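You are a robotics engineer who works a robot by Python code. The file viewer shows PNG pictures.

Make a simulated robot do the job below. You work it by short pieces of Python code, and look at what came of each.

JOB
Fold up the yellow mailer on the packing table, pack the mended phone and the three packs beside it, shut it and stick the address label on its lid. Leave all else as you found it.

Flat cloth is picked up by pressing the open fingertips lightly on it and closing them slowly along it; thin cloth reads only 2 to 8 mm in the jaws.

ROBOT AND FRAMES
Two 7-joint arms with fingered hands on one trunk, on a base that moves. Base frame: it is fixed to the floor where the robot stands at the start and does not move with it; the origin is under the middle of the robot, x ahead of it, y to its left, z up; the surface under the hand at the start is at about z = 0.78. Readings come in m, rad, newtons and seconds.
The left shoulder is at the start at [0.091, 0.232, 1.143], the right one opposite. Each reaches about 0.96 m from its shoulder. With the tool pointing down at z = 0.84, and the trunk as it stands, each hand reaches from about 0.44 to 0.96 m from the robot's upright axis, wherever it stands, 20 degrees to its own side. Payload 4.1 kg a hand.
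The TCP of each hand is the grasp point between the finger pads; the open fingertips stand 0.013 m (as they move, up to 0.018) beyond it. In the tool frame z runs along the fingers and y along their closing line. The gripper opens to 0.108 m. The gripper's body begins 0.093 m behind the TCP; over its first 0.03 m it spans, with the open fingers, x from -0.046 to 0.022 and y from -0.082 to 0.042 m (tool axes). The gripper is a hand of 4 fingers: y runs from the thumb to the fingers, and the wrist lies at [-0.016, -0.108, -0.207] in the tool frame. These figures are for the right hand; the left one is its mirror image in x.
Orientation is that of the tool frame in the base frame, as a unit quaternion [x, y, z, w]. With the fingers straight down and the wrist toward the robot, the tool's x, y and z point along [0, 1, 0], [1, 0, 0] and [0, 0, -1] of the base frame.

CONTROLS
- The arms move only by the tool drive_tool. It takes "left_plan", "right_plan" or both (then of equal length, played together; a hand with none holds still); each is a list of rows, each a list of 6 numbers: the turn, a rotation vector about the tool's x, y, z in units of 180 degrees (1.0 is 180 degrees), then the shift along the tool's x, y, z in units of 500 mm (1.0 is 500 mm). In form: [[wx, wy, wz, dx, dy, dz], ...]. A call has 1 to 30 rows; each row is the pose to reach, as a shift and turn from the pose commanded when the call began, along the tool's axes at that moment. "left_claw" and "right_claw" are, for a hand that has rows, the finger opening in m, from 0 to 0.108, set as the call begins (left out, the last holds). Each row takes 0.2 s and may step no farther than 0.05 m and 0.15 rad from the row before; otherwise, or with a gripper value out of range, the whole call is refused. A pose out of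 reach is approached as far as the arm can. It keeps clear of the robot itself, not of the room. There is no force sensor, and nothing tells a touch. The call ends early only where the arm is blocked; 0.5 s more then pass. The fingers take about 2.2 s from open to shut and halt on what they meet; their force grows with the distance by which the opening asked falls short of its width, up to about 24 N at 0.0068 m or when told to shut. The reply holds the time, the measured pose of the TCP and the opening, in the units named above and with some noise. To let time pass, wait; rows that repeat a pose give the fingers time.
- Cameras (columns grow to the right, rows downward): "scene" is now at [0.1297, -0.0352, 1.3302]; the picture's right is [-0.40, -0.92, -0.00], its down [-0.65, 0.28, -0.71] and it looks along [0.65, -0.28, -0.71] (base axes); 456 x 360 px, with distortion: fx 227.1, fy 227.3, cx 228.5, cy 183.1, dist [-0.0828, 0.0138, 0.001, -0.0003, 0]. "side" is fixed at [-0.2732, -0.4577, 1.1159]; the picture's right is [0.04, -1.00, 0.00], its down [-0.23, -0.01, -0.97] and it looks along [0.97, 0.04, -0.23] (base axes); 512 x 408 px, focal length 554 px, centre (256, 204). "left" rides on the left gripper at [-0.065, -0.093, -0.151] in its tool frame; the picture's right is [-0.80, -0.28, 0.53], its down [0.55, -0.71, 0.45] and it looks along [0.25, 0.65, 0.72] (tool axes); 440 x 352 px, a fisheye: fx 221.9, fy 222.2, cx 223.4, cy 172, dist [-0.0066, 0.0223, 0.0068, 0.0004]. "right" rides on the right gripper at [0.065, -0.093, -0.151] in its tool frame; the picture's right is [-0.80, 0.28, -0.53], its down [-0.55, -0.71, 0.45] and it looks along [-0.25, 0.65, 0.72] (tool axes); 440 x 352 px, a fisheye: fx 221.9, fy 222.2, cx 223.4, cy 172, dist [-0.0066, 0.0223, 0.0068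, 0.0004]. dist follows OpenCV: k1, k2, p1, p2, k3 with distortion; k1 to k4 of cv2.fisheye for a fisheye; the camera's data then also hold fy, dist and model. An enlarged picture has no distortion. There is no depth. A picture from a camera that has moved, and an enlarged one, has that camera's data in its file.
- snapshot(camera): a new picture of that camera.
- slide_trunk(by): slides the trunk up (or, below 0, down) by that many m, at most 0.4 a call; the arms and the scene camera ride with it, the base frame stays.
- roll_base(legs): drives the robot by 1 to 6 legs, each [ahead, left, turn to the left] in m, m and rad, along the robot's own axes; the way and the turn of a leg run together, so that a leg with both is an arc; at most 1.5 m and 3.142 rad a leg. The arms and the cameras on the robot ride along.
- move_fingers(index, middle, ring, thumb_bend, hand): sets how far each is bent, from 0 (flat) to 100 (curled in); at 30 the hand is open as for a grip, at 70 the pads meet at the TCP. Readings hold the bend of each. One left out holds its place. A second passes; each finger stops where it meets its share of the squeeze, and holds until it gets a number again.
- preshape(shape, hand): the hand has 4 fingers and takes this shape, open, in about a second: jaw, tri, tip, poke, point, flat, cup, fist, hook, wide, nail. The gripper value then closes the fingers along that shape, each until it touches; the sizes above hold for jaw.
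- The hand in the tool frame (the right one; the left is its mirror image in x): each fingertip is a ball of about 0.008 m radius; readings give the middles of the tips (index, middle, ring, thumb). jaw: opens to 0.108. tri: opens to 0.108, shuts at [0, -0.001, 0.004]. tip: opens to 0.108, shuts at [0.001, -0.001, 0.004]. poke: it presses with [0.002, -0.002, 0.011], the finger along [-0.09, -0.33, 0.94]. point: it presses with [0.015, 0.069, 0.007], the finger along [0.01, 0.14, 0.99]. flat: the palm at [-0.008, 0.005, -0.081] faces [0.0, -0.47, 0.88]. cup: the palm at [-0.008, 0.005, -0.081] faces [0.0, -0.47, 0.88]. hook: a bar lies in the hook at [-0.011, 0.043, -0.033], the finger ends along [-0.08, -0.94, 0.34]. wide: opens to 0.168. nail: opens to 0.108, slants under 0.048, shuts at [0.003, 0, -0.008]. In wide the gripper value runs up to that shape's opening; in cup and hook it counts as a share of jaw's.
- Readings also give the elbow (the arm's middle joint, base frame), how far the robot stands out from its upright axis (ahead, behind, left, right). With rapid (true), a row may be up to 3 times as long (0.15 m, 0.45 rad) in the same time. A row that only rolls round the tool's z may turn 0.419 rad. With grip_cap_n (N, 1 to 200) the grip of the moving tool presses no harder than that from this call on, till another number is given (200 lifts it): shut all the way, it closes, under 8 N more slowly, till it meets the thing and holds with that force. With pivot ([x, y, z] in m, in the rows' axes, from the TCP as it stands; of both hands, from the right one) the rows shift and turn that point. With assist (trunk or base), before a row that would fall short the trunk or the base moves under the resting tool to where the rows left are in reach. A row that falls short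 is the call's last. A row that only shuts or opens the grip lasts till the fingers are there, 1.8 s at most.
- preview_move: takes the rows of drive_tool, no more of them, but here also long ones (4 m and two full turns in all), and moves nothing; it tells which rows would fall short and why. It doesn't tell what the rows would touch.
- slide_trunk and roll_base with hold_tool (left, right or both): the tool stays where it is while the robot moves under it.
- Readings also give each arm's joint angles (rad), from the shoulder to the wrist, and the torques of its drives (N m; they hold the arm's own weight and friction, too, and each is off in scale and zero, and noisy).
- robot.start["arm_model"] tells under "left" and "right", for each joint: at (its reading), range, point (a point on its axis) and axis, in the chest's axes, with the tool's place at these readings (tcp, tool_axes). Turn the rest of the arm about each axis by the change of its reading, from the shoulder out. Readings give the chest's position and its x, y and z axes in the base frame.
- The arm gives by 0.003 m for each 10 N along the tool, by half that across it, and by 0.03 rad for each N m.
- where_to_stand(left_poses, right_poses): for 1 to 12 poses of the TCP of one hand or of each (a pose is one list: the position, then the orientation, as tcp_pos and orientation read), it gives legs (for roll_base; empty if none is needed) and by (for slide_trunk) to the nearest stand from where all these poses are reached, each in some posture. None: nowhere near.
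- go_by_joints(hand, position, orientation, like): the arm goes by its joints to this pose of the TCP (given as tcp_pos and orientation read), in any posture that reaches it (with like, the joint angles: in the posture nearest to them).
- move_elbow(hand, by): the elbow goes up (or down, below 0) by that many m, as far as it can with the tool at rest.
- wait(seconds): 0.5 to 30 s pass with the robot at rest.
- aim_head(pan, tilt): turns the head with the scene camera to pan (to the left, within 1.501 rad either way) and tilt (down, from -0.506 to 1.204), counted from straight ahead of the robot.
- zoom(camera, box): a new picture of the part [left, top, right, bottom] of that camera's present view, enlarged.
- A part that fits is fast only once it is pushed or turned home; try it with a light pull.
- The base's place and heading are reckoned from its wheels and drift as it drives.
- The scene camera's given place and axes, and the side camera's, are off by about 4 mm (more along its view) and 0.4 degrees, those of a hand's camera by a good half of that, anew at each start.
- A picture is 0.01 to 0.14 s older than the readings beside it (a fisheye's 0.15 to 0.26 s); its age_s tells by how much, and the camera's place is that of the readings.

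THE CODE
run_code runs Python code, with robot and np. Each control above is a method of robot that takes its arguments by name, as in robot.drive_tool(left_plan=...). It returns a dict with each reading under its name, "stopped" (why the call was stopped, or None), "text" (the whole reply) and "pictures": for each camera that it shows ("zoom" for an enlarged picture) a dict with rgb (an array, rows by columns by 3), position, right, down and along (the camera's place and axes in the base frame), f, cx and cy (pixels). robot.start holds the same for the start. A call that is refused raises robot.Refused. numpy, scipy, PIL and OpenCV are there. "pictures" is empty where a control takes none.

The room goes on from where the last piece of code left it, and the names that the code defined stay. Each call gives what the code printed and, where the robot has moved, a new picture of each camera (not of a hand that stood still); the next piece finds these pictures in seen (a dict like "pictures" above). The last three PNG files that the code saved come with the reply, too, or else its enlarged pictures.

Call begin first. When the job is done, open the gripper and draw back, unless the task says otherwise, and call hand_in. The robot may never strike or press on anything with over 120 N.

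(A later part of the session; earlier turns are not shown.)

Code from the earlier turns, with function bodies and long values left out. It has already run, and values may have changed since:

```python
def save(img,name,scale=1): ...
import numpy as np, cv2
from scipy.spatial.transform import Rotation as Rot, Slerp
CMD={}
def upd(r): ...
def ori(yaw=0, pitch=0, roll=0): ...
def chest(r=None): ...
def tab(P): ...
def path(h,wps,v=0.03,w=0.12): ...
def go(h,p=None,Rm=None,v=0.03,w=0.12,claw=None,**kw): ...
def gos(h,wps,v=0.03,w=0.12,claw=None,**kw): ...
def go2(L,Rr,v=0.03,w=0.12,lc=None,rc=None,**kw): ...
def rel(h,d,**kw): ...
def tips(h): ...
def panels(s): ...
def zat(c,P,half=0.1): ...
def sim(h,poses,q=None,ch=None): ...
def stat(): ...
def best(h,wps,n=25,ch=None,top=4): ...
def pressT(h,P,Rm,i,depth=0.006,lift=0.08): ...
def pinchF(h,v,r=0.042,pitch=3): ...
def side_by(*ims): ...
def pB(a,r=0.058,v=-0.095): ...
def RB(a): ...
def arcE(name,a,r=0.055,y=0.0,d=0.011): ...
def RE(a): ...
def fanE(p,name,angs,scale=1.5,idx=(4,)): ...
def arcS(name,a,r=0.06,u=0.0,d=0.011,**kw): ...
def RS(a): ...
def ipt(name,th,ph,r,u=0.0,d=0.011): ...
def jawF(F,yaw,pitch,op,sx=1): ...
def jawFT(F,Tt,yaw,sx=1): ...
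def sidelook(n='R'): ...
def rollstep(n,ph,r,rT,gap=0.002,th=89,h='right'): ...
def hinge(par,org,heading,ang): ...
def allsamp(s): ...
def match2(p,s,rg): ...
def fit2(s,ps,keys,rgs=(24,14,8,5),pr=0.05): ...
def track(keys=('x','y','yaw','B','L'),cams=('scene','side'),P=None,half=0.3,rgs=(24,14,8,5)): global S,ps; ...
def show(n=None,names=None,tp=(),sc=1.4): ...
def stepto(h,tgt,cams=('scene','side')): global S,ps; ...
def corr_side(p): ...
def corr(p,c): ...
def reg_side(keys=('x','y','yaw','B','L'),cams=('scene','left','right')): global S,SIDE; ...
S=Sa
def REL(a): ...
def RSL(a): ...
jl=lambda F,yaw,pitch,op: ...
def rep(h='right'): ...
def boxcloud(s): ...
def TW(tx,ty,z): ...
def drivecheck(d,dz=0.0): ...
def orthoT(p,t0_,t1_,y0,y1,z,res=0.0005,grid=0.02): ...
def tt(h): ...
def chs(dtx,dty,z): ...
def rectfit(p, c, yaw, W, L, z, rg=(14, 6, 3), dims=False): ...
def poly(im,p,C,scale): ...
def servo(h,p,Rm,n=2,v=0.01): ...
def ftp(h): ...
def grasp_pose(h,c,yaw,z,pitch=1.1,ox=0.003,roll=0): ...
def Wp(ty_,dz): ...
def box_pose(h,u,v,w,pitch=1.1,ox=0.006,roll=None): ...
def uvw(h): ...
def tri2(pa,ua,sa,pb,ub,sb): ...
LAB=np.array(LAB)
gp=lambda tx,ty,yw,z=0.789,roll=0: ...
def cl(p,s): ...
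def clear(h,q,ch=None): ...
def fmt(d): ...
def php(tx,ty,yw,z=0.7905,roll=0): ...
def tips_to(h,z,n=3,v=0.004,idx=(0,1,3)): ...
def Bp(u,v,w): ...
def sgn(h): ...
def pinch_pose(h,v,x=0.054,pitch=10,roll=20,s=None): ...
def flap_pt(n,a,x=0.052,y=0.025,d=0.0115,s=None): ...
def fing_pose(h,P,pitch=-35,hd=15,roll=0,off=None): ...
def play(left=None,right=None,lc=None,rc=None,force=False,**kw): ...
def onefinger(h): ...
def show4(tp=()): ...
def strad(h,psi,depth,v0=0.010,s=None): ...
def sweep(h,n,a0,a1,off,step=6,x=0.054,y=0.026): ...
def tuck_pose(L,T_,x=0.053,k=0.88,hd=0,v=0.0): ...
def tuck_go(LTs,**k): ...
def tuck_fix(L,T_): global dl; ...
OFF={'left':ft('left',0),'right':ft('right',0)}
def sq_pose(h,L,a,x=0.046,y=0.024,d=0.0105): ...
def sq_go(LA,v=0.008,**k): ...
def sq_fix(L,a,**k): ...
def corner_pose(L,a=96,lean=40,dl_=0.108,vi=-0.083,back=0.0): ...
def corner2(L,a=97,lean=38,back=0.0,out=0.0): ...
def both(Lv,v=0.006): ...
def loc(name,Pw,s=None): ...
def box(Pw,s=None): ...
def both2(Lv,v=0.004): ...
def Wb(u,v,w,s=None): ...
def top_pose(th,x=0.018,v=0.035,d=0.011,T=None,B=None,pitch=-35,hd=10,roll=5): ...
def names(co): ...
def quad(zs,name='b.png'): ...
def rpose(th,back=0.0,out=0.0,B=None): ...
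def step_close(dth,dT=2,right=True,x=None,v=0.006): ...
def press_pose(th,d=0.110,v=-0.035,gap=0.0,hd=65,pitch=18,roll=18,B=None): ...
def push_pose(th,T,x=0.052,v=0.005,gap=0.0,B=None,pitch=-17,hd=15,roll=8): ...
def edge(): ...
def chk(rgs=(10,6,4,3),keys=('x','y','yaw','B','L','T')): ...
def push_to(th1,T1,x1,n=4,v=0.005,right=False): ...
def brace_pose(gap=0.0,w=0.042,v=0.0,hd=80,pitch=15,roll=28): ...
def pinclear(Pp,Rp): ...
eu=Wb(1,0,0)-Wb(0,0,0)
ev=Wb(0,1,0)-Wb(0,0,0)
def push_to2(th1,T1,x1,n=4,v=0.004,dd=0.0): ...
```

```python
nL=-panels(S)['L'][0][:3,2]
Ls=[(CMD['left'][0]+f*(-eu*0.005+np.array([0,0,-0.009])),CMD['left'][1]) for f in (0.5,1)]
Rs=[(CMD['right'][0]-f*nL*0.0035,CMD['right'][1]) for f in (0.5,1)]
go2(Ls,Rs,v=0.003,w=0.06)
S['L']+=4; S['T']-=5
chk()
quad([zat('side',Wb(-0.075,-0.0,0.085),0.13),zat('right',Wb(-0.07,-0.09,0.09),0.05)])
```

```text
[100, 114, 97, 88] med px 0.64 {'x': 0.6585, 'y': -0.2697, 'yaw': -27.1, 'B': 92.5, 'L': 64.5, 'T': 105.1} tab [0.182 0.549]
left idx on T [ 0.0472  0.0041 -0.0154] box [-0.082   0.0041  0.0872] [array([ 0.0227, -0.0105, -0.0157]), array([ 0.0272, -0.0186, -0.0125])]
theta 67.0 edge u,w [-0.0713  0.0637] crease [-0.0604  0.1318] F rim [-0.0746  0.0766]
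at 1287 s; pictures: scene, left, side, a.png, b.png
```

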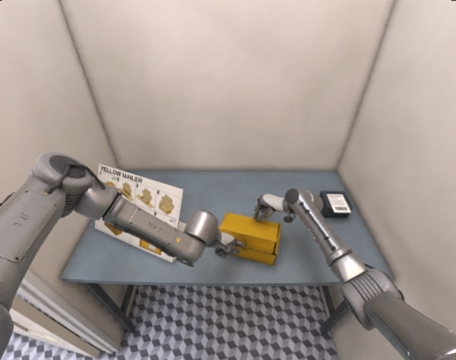

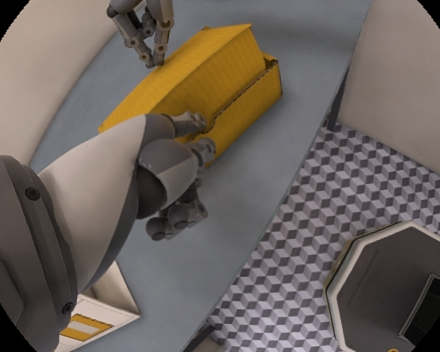

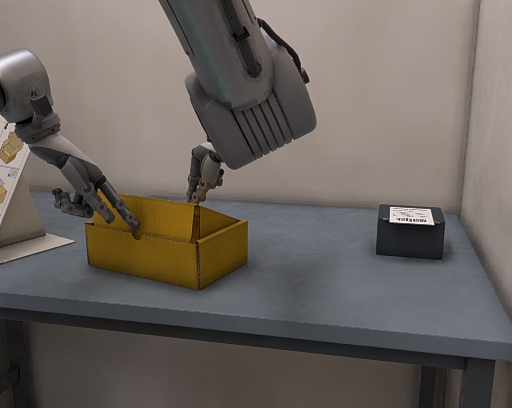

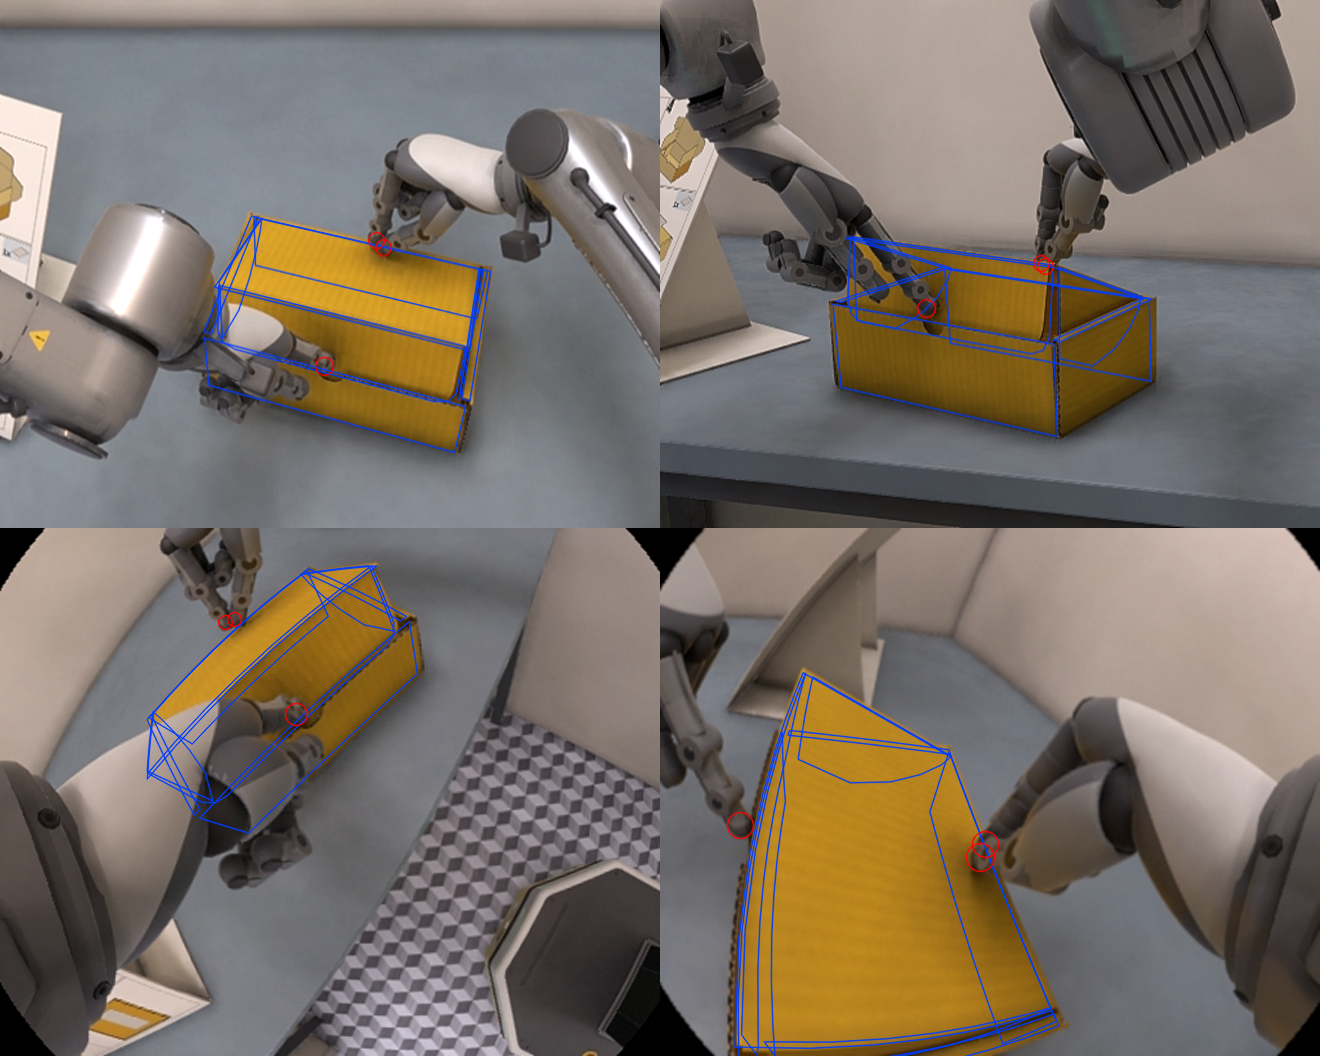

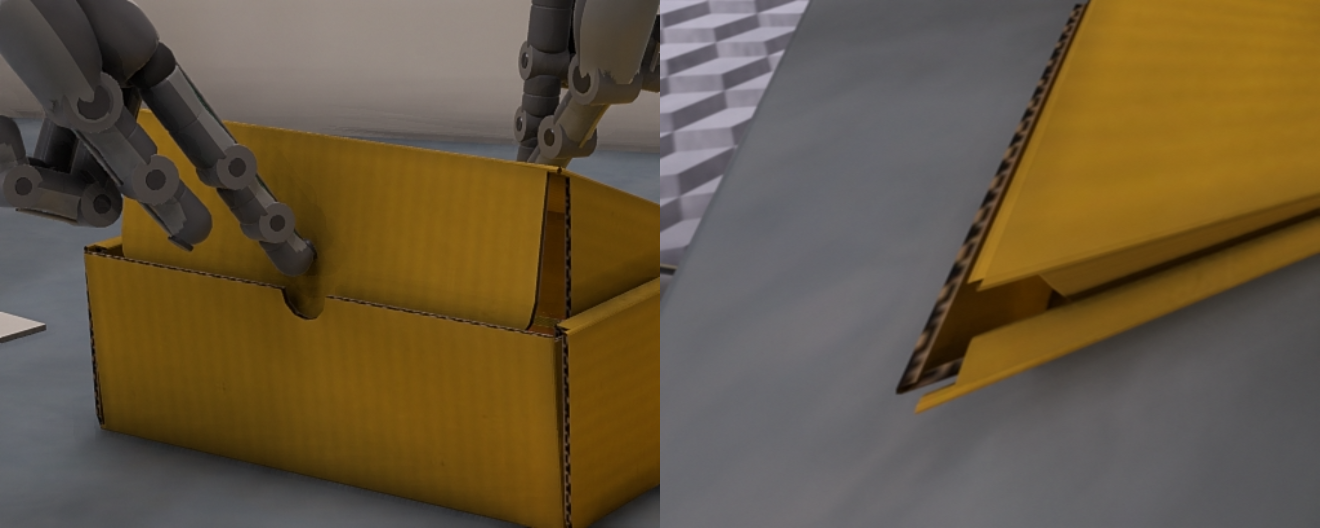

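```python
th0=S['B']+S['L']-90
nL=-panels(S)['L'][0][:3,2]
KP=dict(d=0.115,v=-0.012,hd=62,pitch=16,roll=14)
w=[(CMD['right'][0]+nL*0.012,CMD['right'][1]),press_pose(th0,gap=0.012,**KP),press_pose(th0,gap=0.001,**KP)]
print(fmt(sim('right',path('right',w+[press_pose(90,**KP)])[::3])))
gos('right',w[:2],v=0.025)
go('right',*w[2],v=0.008)
chk(rgs=(8,5,3))
```

```text
err 0.000 lim 0.692 wall 0.235 board 0.225 table 0.149 q6min 0.92 q [ 0.39  0.29 -0.38  1.5   0.93 -0.92 -0.34]
[86, 100, 85, 75] med px 0.69 {'x': 0.6595, 'y': -0.2704, 'yaw': -27.0, 'B': 93.5, 'L': 63.1, 'T': 105.9} tab [0.183 0.549]
left idx on T [ 0.0458  0.004  -0.0161] box [-0.0833  0.004   0.0892] [array([ 0.112 , -0.0017, -0.0181]), array([ 0.1162, -0.0134, -0.0138])]
theta 66.7 edge u,w [-0.0718  0.0644] crease [-0.0614  0.1326] F rim [-0.0746  0.0766]
at 1289 s; pictures: scene, right, side, a.png
```

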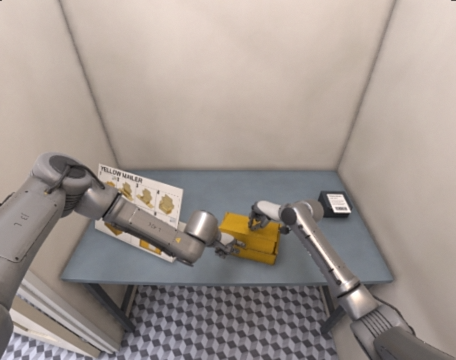

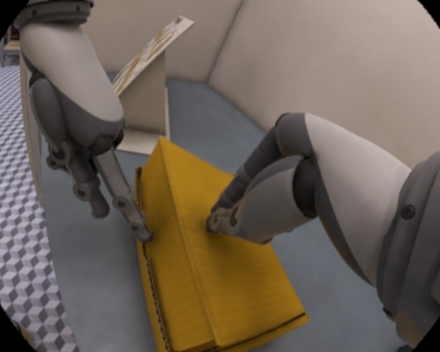

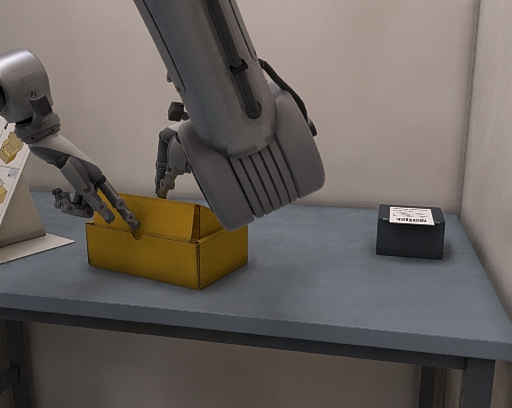

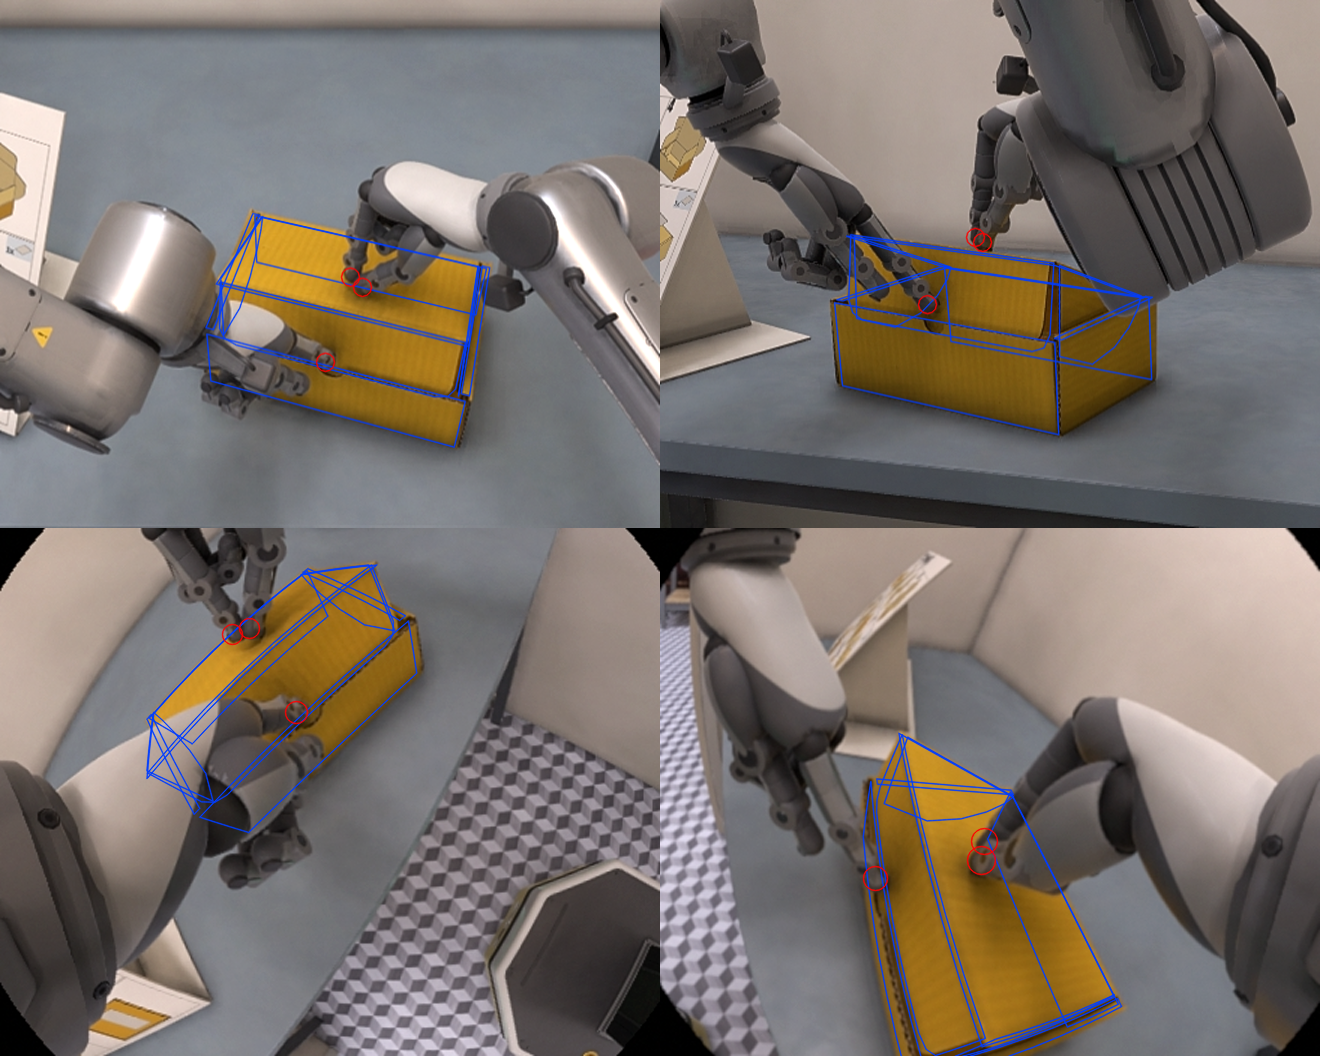

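```python
th0=S['B']+S['L']-90
go('right',*press_pose(th0+1,gap=0.0,**KP),v=0.004)
rel('left',-eu*0.012,v=0.005)
rel('left',-eu*0.03+[0,0,0.02],v=0.02)
gos('right',[press_pose(a,**KP) for a in (71,75,80)],v=0.005)
S['L']=80+90-S['B']; S['T']=98
chk(rgs=(8,5,3),keys=('x','y','yaw','B','L'))
quad([zat('side',Wb(-0.075,-0.0,0.075),0.14),zat('left',Wb(-0.06,-0.04,0.08),0.1)])
```

```text
[89, 96, 85, 96] med px 0.60 {'x': 0.6597, 'y': -0.2703, 'yaw': -26.8, 'B': 92.8, 'L': 76.8} tab [0.183 0.549]
left idx on T [-0.0056  0.0035 -0.0559] box [-0.1255  0.0035  0.1093] [array([ 0.1096, -0.0029, -0.0128]), array([ 0.1153, -0.0129, -0.0107])]
theta 79.6 edge u,w [-0.0743  0.0326] crease [-0.0699  0.1015] F rim [-0.0746  0.0766]
at 1294 s; pictures: scene, right, left, side, a.png, b.png
```

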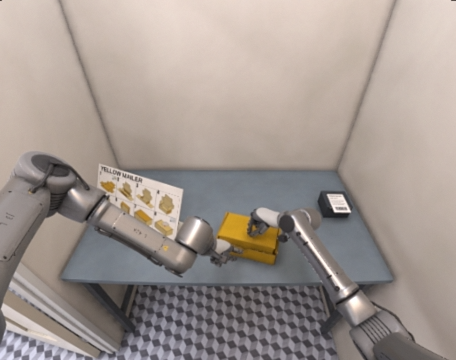

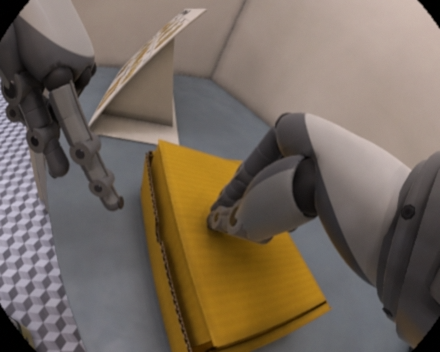

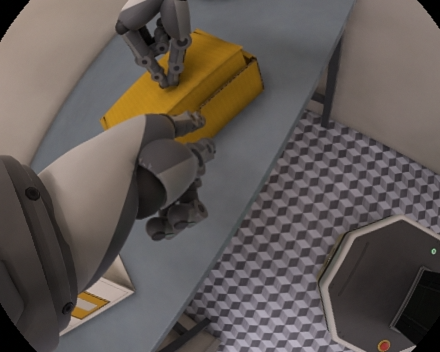

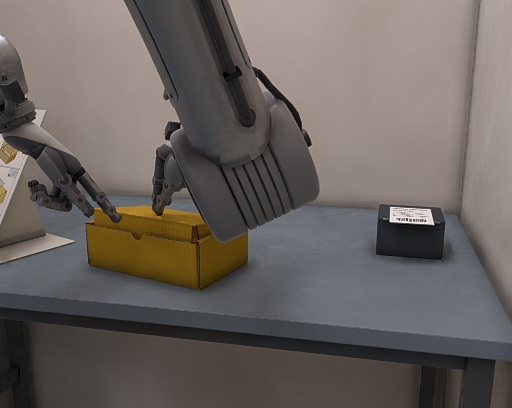

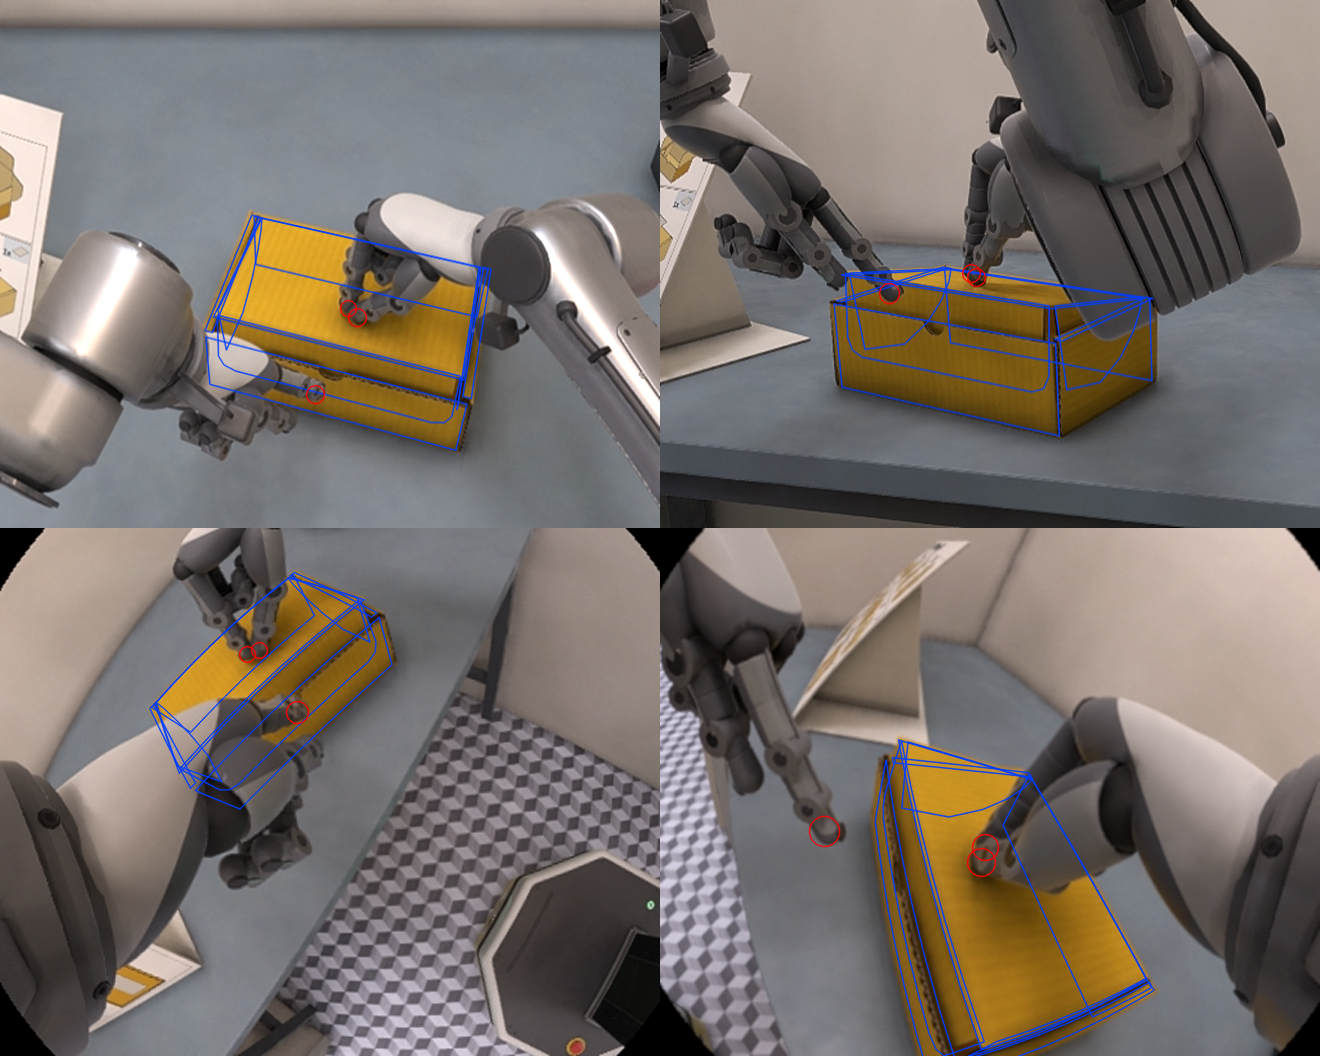

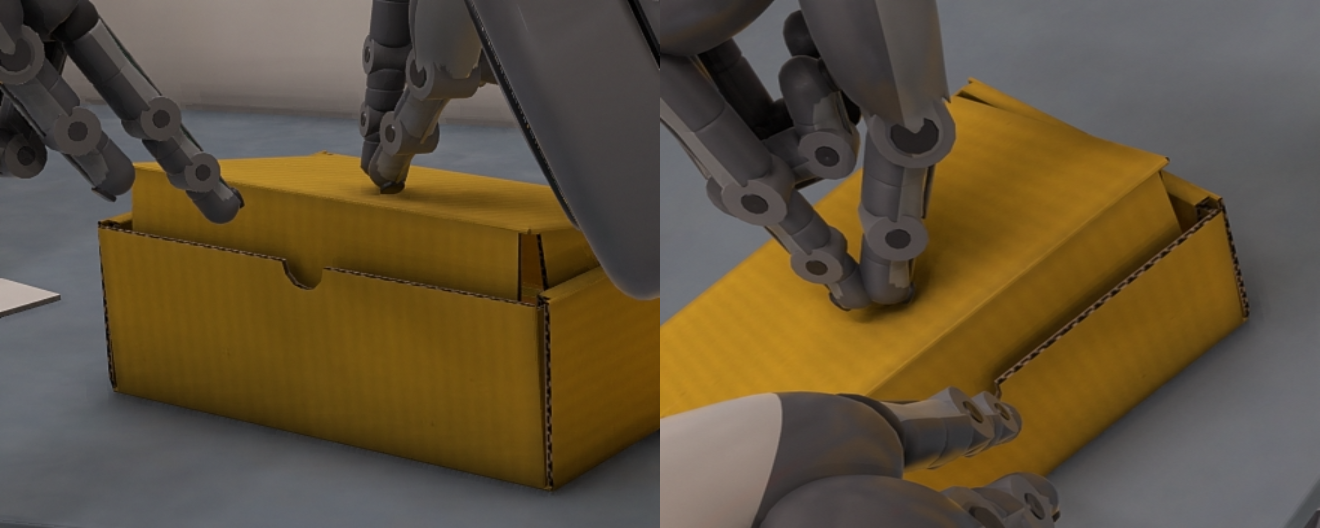

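```python
gos('right',[press_pose(a,**KP) for a in (84,88,91)],v=0.004)
S['L']=90.5+90-S['B']; S['T']=90
track(('x','y','yaw','B','L'),cams=('scene','side','left','right'),rgs=(6,4,3))
print('theta',S['B']+S['L']-90,[np.round(loc('L',t_),4) for t_ in tips('right')[[0,3]]]); uvw('right'); stat()
quad([zat('side',Wb(-0.075,-0.0,0.075),0.14),zat('left',Wb(-0.06,-0.04,0.08),0.1),zat('scene',Wb(0,0,0.08),0.16),zat('right',Wb(-0.05,-0.08,0.08),0.08)])
```

```text
[78, 88, 74, 89] med px 0.57 {'x': 0.6592, 'y': -0.2704, 'yaw': -26.6, 'B': 91.9, 'L': 91.5} tab [0.183 0.549]
theta 93.40404562145125 [array([ 0.1091, -0.003 , -0.0175]), array([ 0.1151, -0.013 , -0.0168])]
right 0.0002 [[-0.0374, -0.003, 0.0849], [-0.0279, -0.0386, 0.1433], [-0.0134, -0.0508, 0.1463], [-0.0433, -0.013, 0.0839]]
left [ 0.4809 -0.1311  0.8984] err [-1.6  1.8  1.1] rot [ 0.   0.1 -0.1] fingers 0.0337 q [ 1.34  0.64 -2.01  1.94  0.64 -0.69  1.57] elb [0.49 0.21 1.32] clr [0.2  0.18 0.17]
right [ 0.6199 -0.2624  0.8724] err [-0.  -0.5  0.4] rot [-0.4 -0.1 -0.4] tip 0.0002 q [ 0.38  0.29 -0.38  1.51  0.92 -0.92 -0.33] elb [ 0.18 -0.43  1.04] clr [0.25 0.26 0.15]
at 1298 s; pictures: scene, right, side, b.png
```

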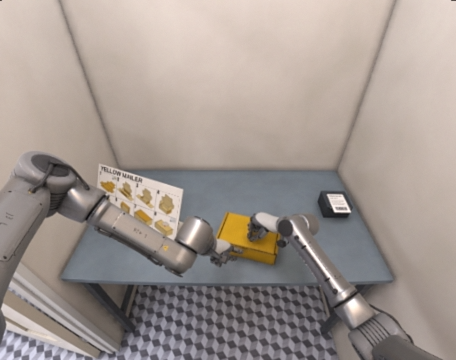

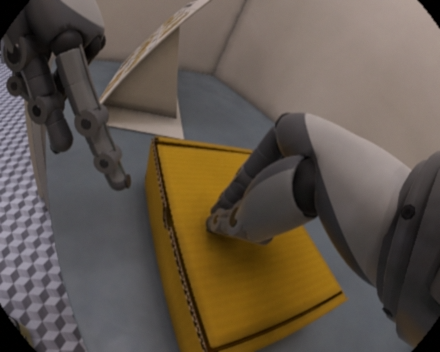

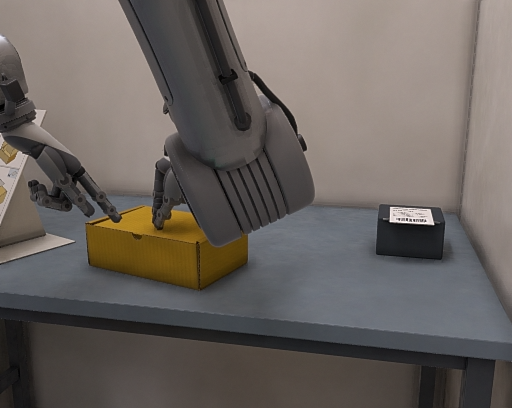

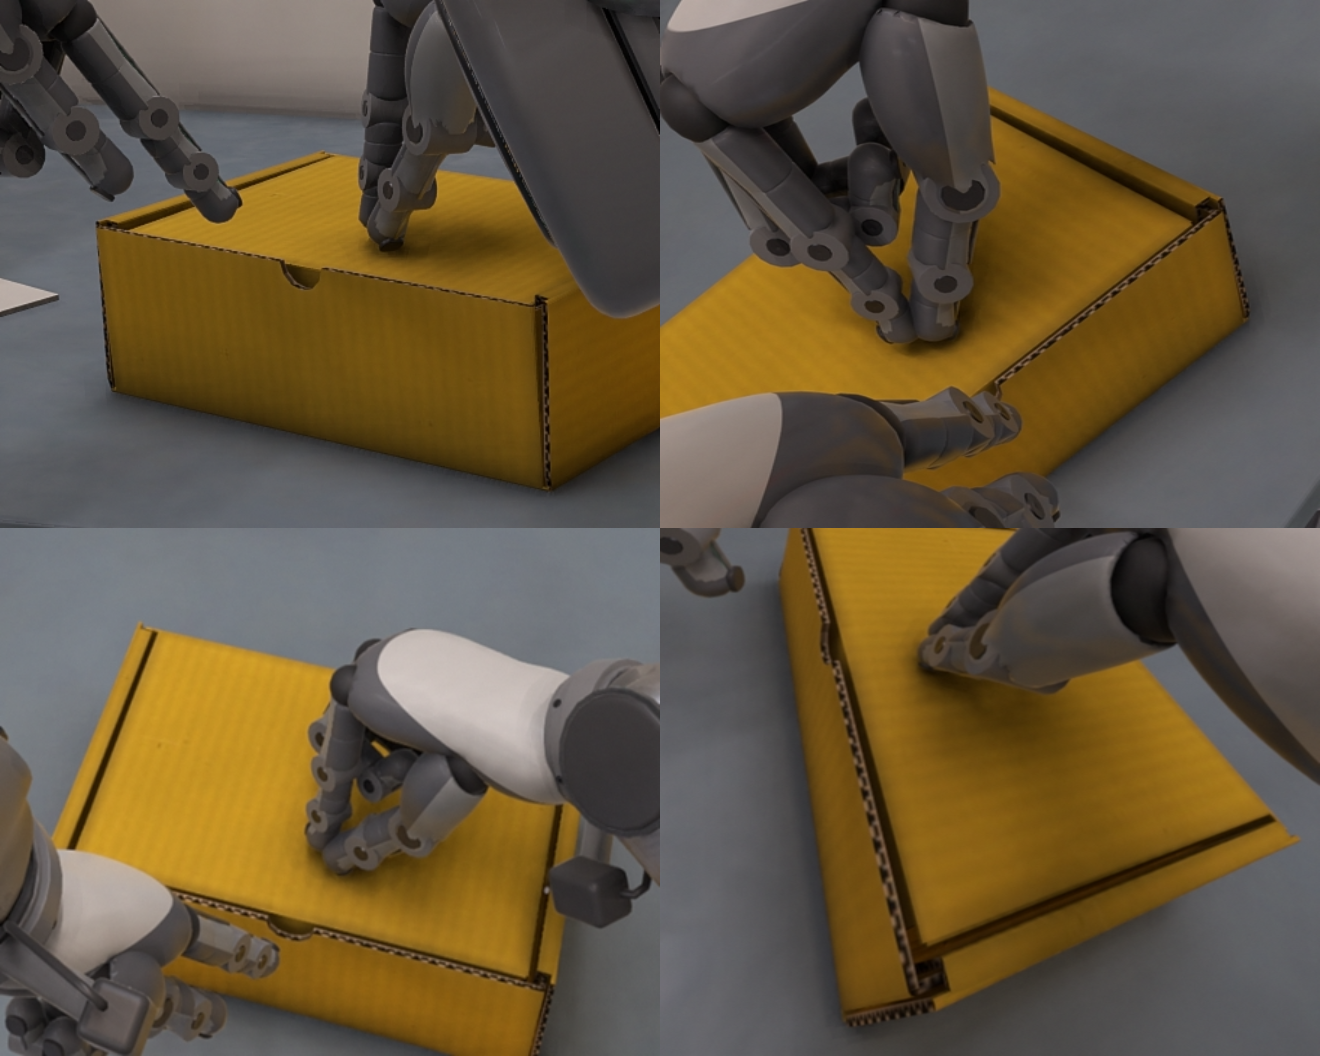

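```python
upd(robot.wait(seconds=3))
rel('right',[0,0,0.012],v=0.003)
rel('right',[0,0,0.04],v=0.015)
S['L']=89+90-S['B']
quad([zat('side',Wb(-0.075,-0.0,0.075),0.14),zat('left',Wb(-0.06,-0.04,0.08),0.1),zat('scene',Wb(0,0,0.08),0.16),zat('right',Wb(-0.05,-0.08,0.08),0.08)])
```

```text
at 1304 s; pictures: scene, right, side, b.png
```

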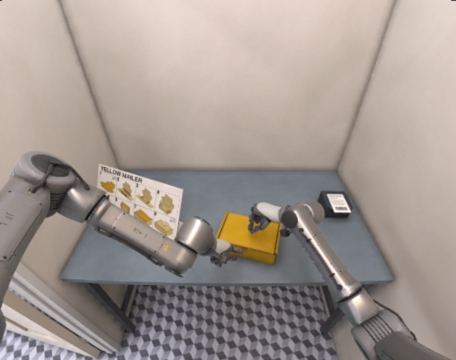

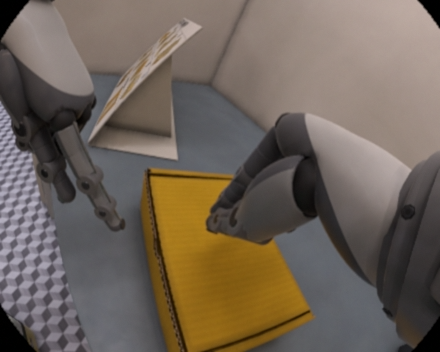

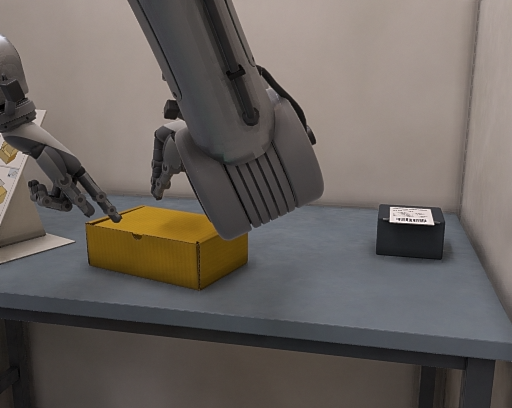

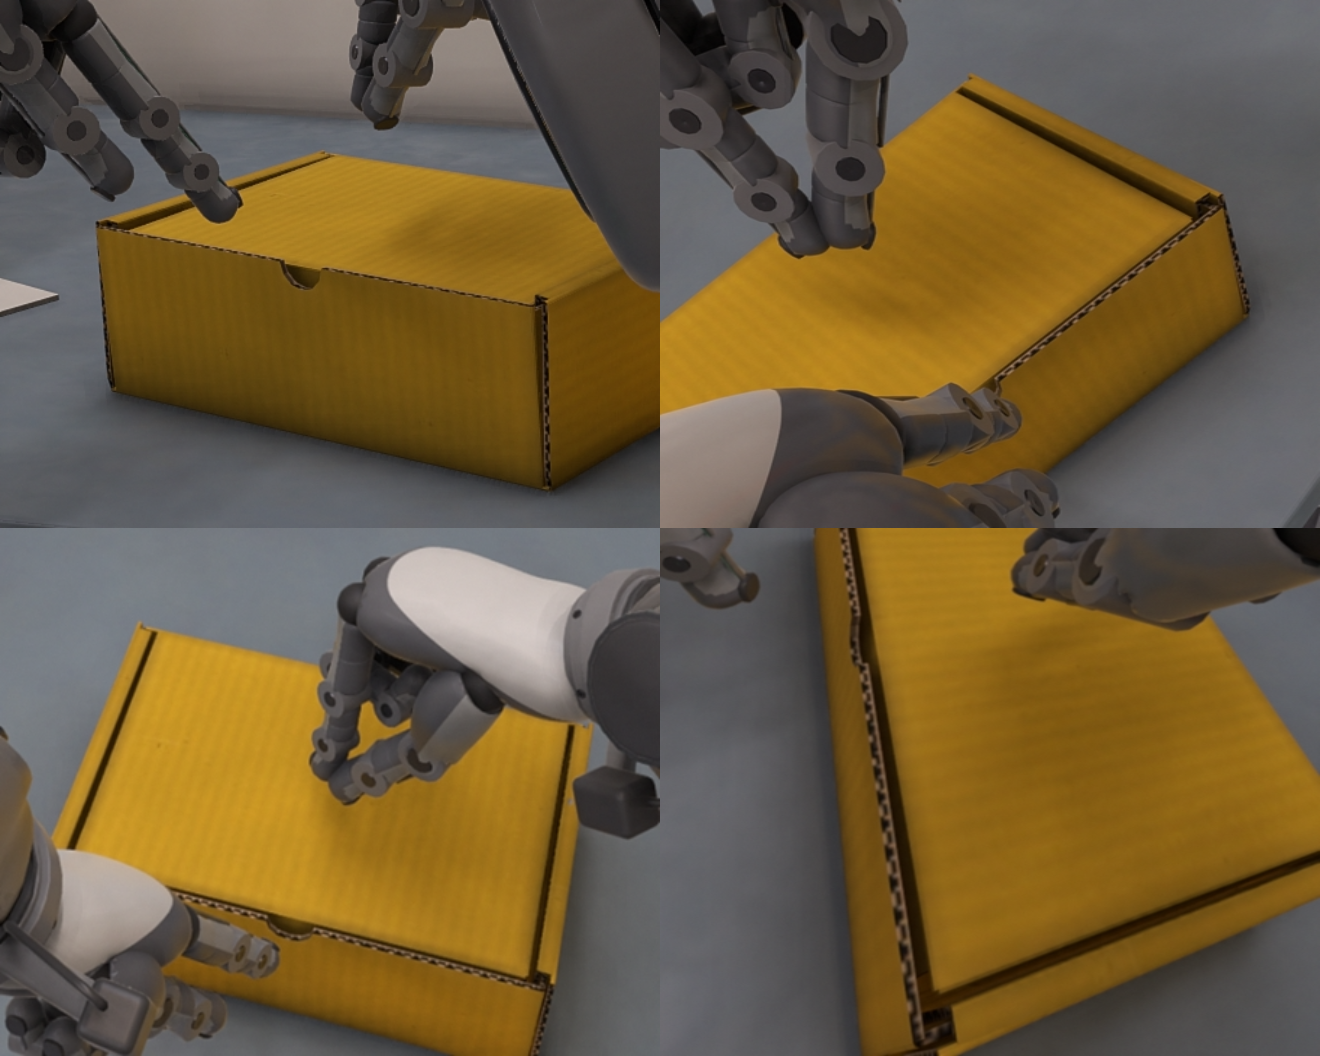

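```python
rel('left',-eu*0.02+[0,0,0.10],v=0.04)
rel('right',-ev*0.05+[0,0,0.06],v=0.04)
S['L']=90.5+90-S['B']
print(LAB, np.round(tab(LAB),4) if LAB.shape[-1]==3 else '')
quad([zat('side',Wb(-0.075,-0.0,0.075),0.14),zat('side',TW(0.34,0.128,0.84),0.1),zat('scene',TW(0.34,0.128,0.85),0.11),zat('scene',TW(0.16,0.95,0.88),0.16)])
stat()
```

```text
[[ 0.8037 -0.6856  0.8556]
 [ 0.7883 -0.7604  0.8554]
 [ 0.6769 -0.7366  0.8552]
 [ 0.6918 -0.6619  0.8553]] [[0.3963 0.1645]
 [0.3939 0.0883]
 [0.2801 0.0927]
 [0.282  0.1688]]
left [ 0.4634 -0.1229  0.9976] err [-1.2  1.   0.3] rot [-0.1  0.1  0.1] fingers 0.0338 q [ 1.52  0.77 -1.98  2.19  0.76 -0.77  1.59] elb [0.49 0.23 1.4 ] clr [0.18 0.22 0.27]
right [ 0.5985 -0.3072  0.9845] err [ 0.9 -0.6  0.5] rot [-0.1 -0.2 -0. ] tip 0.0002 q [ 0.38  0.41 -0.28  1.8   0.96 -1.15 -0.17] elb [ 0.17 -0.48  1.06] clr [0.2  0.3  0.26]
at 1307 s; pictures: scene, right, left, side, b.png
```

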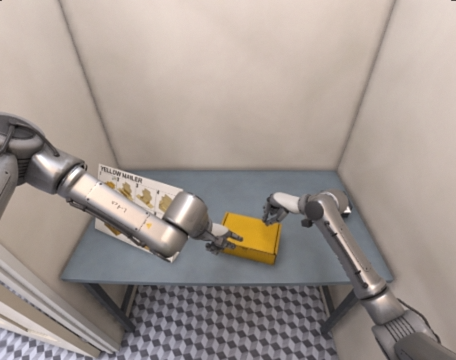

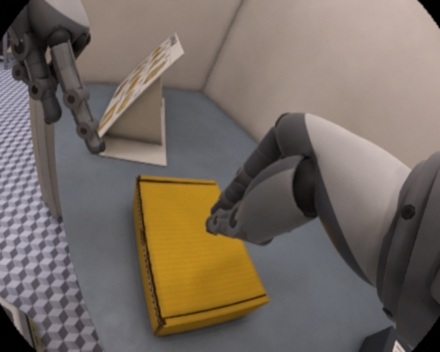

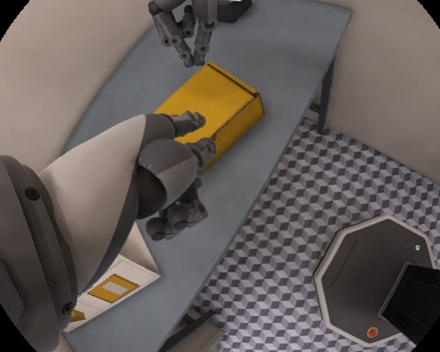

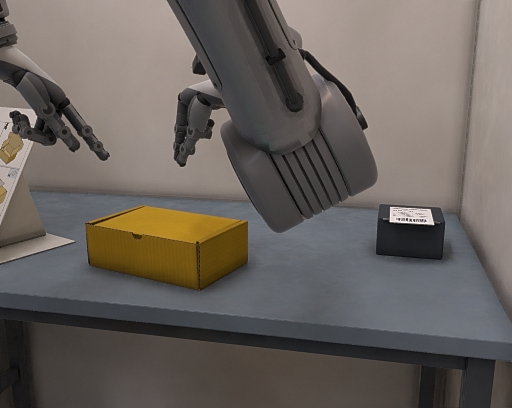

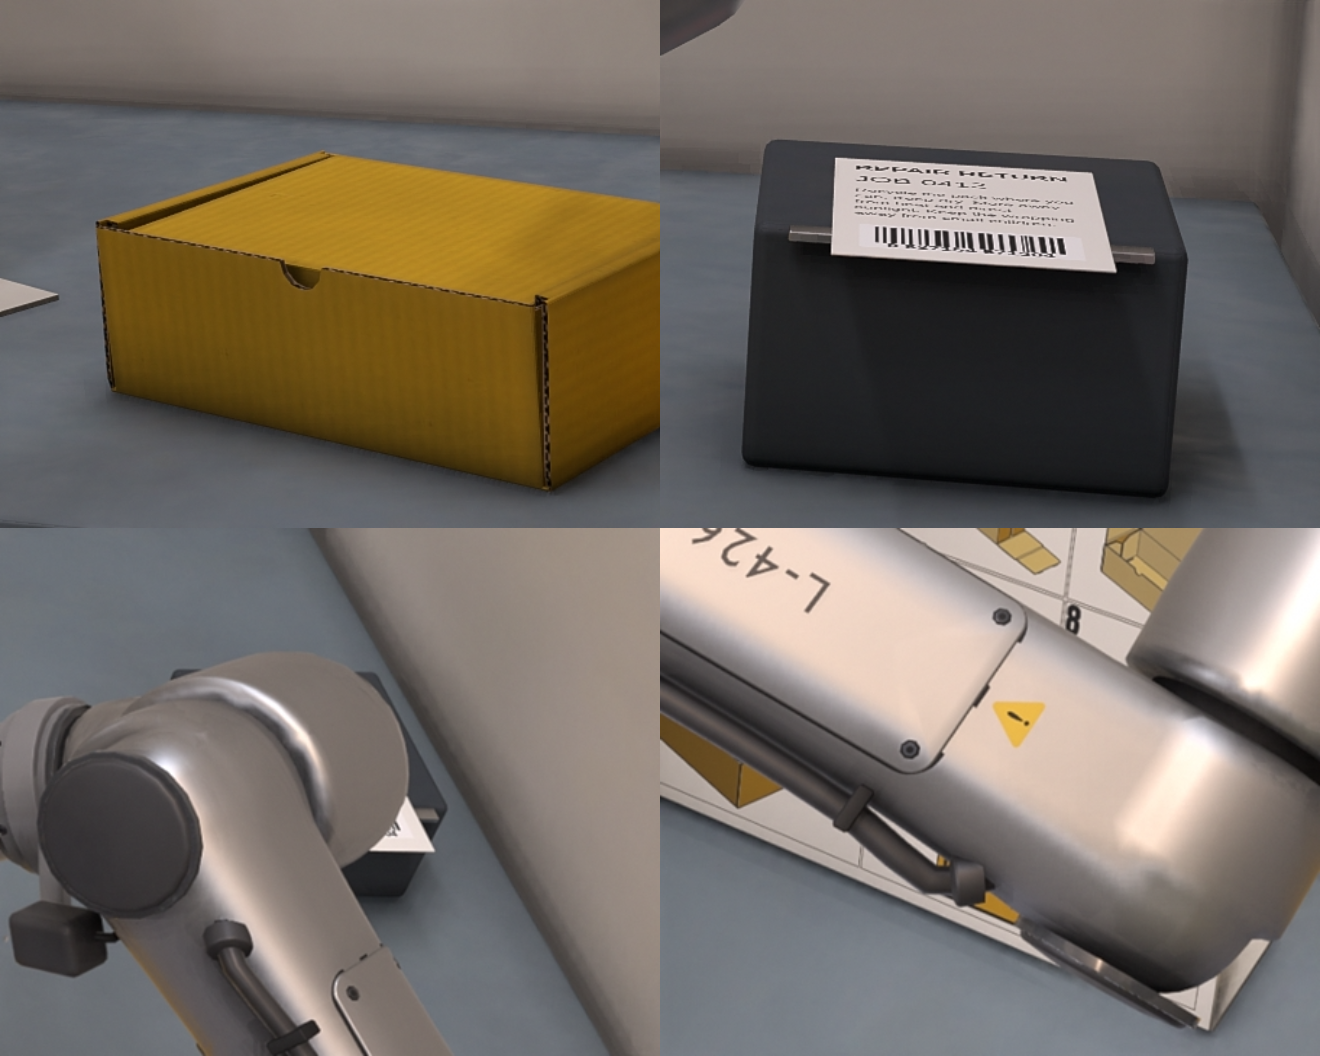

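```python
Pl,Rl_=fing_pose('left',Wb(0.04,0.07,0.22),pitch=-35,hd=15,roll=8,off=OFF['left'])
print(fmt(sim('left',path('left',[(Pl,Rl_)])[::2])))
go('left',Pl,Rl_,v=0.04)
z1=zat('scene',TW(0.15,0.93,0.84),0.09); z2=zat('scene',TW(0.17,1.0,0.92),0.2)
save(np.hstack([cv2.resize(z['rgb'],(760,600)) for z in (z1,z2)]),'b.png')
```

```text
err 0.000 lim 0.433 wall 0.204 board 0.125 table 0.268 q6min 0.56 q [ 1.64  0.41 -1.85  1.12  2.07 -1.03  0.3 ]
at 1309 s; pictures: scene, left, side, b.png
```

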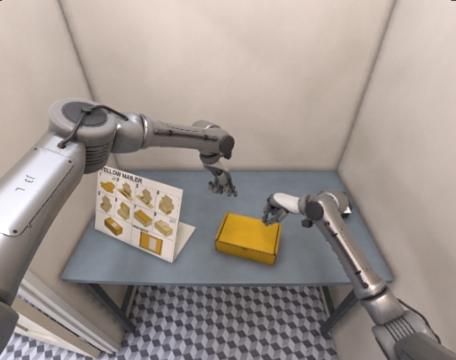

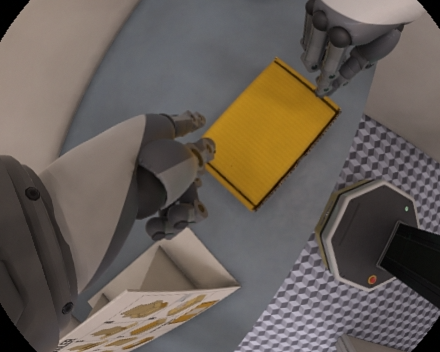

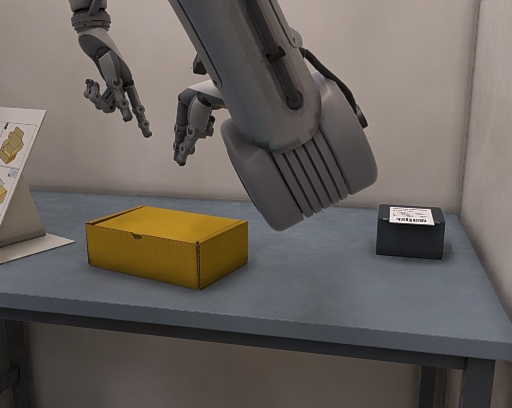

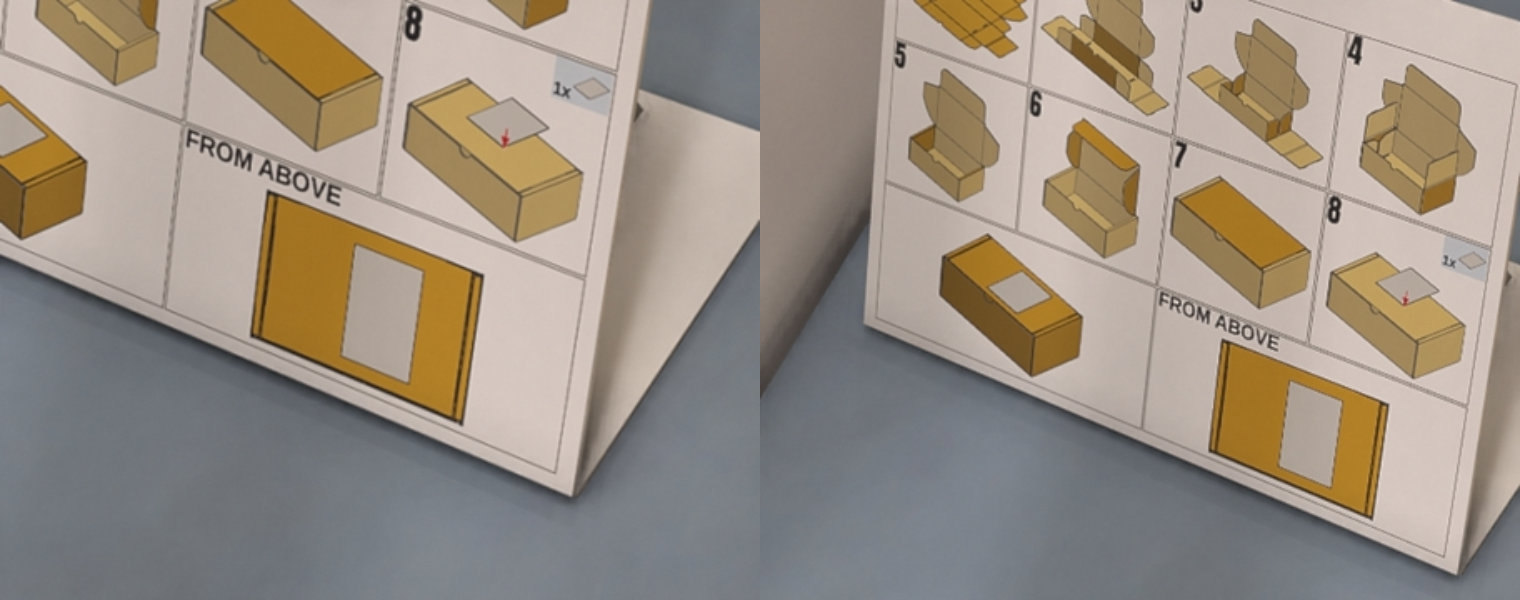

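```python
c0,C0=chest()
FLIP=np.diag([-1.,-1.,1.])
def up(yaw,pitch=90,roll=0): return ori(yaw,pitch)@FLIP@Rot.from_euler('z',roll,degrees=True).as_matrix()
LF=(LAB[2]+LAB[3])/2; LBk=(LAB[0]+LAB[1])/2; ld=(LBk-LF)/np.linalg.norm(LBk-LF); lyaw=np.degrees(np.arctan2(ld[1],ld[0])); print('label yaw',lyaw,'front mid',tab(LF))
G=LF+ld*0.011
for hd in (0,-20,-40):
    print('== hd',hd)
    Rg=up(lyaw+hd)
    wA=[(G-Rg[:,2]*0.06,Rg),(G,Rg),(G-ld*0.03+[0,0,0.06],Rg)]
    Rp=Rot.from_rotvec(ev*np.radians(14)).as_matrix()@up(S['yaw']+hd)
    wB=[(Wb(-0.047,-0.02,0.16),Rp),(Wb(-0.047,-0.02,0.105),Rp),(Wb(-0.10,-0.02,0.105),Rp)]
    r=best('right',wA+wB,n=14,top=3)
```

```text
label yaw -12.01148016692879 front mid [0.281  0.1307]
== hd 0
right q0 [ 0.46  0.79 -0.89  0.8  -0.91 -0.02 -1.  ] elb [ 0.15 -0.58  1.13] err 0.000 lim 0.345 wall 0.057 board 0.051 table 0.019 q6min 0.02 q [ 1.19  0.4  -2.04  1.75  0.41 -1.36 -0.71]
right q0 [ 0.82  0.91 -1.72  0.77 -1.44 -0.22  0.22] elb [ 0.22 -0.6   1.22] err 0.000 lim 0.193 wall 0.058 board 0.051 table 0.019 q6min 0.15 q [ 1.37  0.31 -2.26  1.76  0.51 -1.25 -0.49]
right q0 [ 0.32  0.54 -0.31  1.07  0.4  -0.37 -2.86] elb [ 0.13 -0.52  1.07] err 0.000 lim 0.033 wall 0.058 board 0.051 table 0.019 q6min 0.25 q [ 0.12 -0.14 -0.61  1.52 -0.6  -1.29 -2.16]
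== hd -20
right q0 [ 0.41  0.57 -0.69  0.97 -0.28 -0.57 -1.69] elb [ 0.16 -0.52  1.08] err 0.000 lim 0.268 wall 0.114 board 0.040 table 0.019 q6min 0.35 q [ 0.45  0.01 -0.96  1.34 -0.32 -1.69 -1.53]
right q0 [ 0.78  0.82 -1.67  1.01 -0.18 -0.61 -0.85] elb [ 0.23 -0.58  1.19] err 0.000 lim 0.328 wall 0.080 board 0.040 table 0.019 q6min 0.36 q [ 0.98  0.27 -1.69  1.52  0.48 -1.68 -0.84]
right q0 [ 0.73  0.82 -1.57  1.01 -0.19 -0.61 -0.93] elb [ 0.22 -0.58  1.18] err 0.000 lim 0.300 wall 0.078 board 0.040 table 0.019 q6min 0.36 q [ 0.92  0.27 -1.62  1.51  0.41 -1.71 -0.91]
== hd -40
right q0 [ 0.82  0.62 -1.6   0.88  0.17 -0.91 -0.98] elb [ 0.27 -0.52  1.16] err 0.000 lim 0.138 wall 0.127 board 0.021 table 0.019 q6min 0.57 q [ 0.89  0.07 -1.46  1.16  0.48 -1.85 -0.87]
right q0 [0.51 0.15 0.37 0.97 2.53 0.72 0.78] elb [ 0.23 -0.4   1.06] err 0.000 lim 0.020 wall 0.170 board 0.021 table 0.019 q6min 0.54 q [ 0.44 -0.38 -0.14  1.24  2.13  1.64  1.21]
right q0 [0.54 0.04 0.62 0.99 2.44 0.63 0.61] elb [ 0.24 -0.36  1.06] err 0.000 lim 0.020 wall 0.170 board 0.021 table 0.019 q6min 0.49 q [ 0.44 -0.38 -0.14  1.24  2.13  1.64  1.21]
at 1309 s; pictures: none, as the robot has not moved
```

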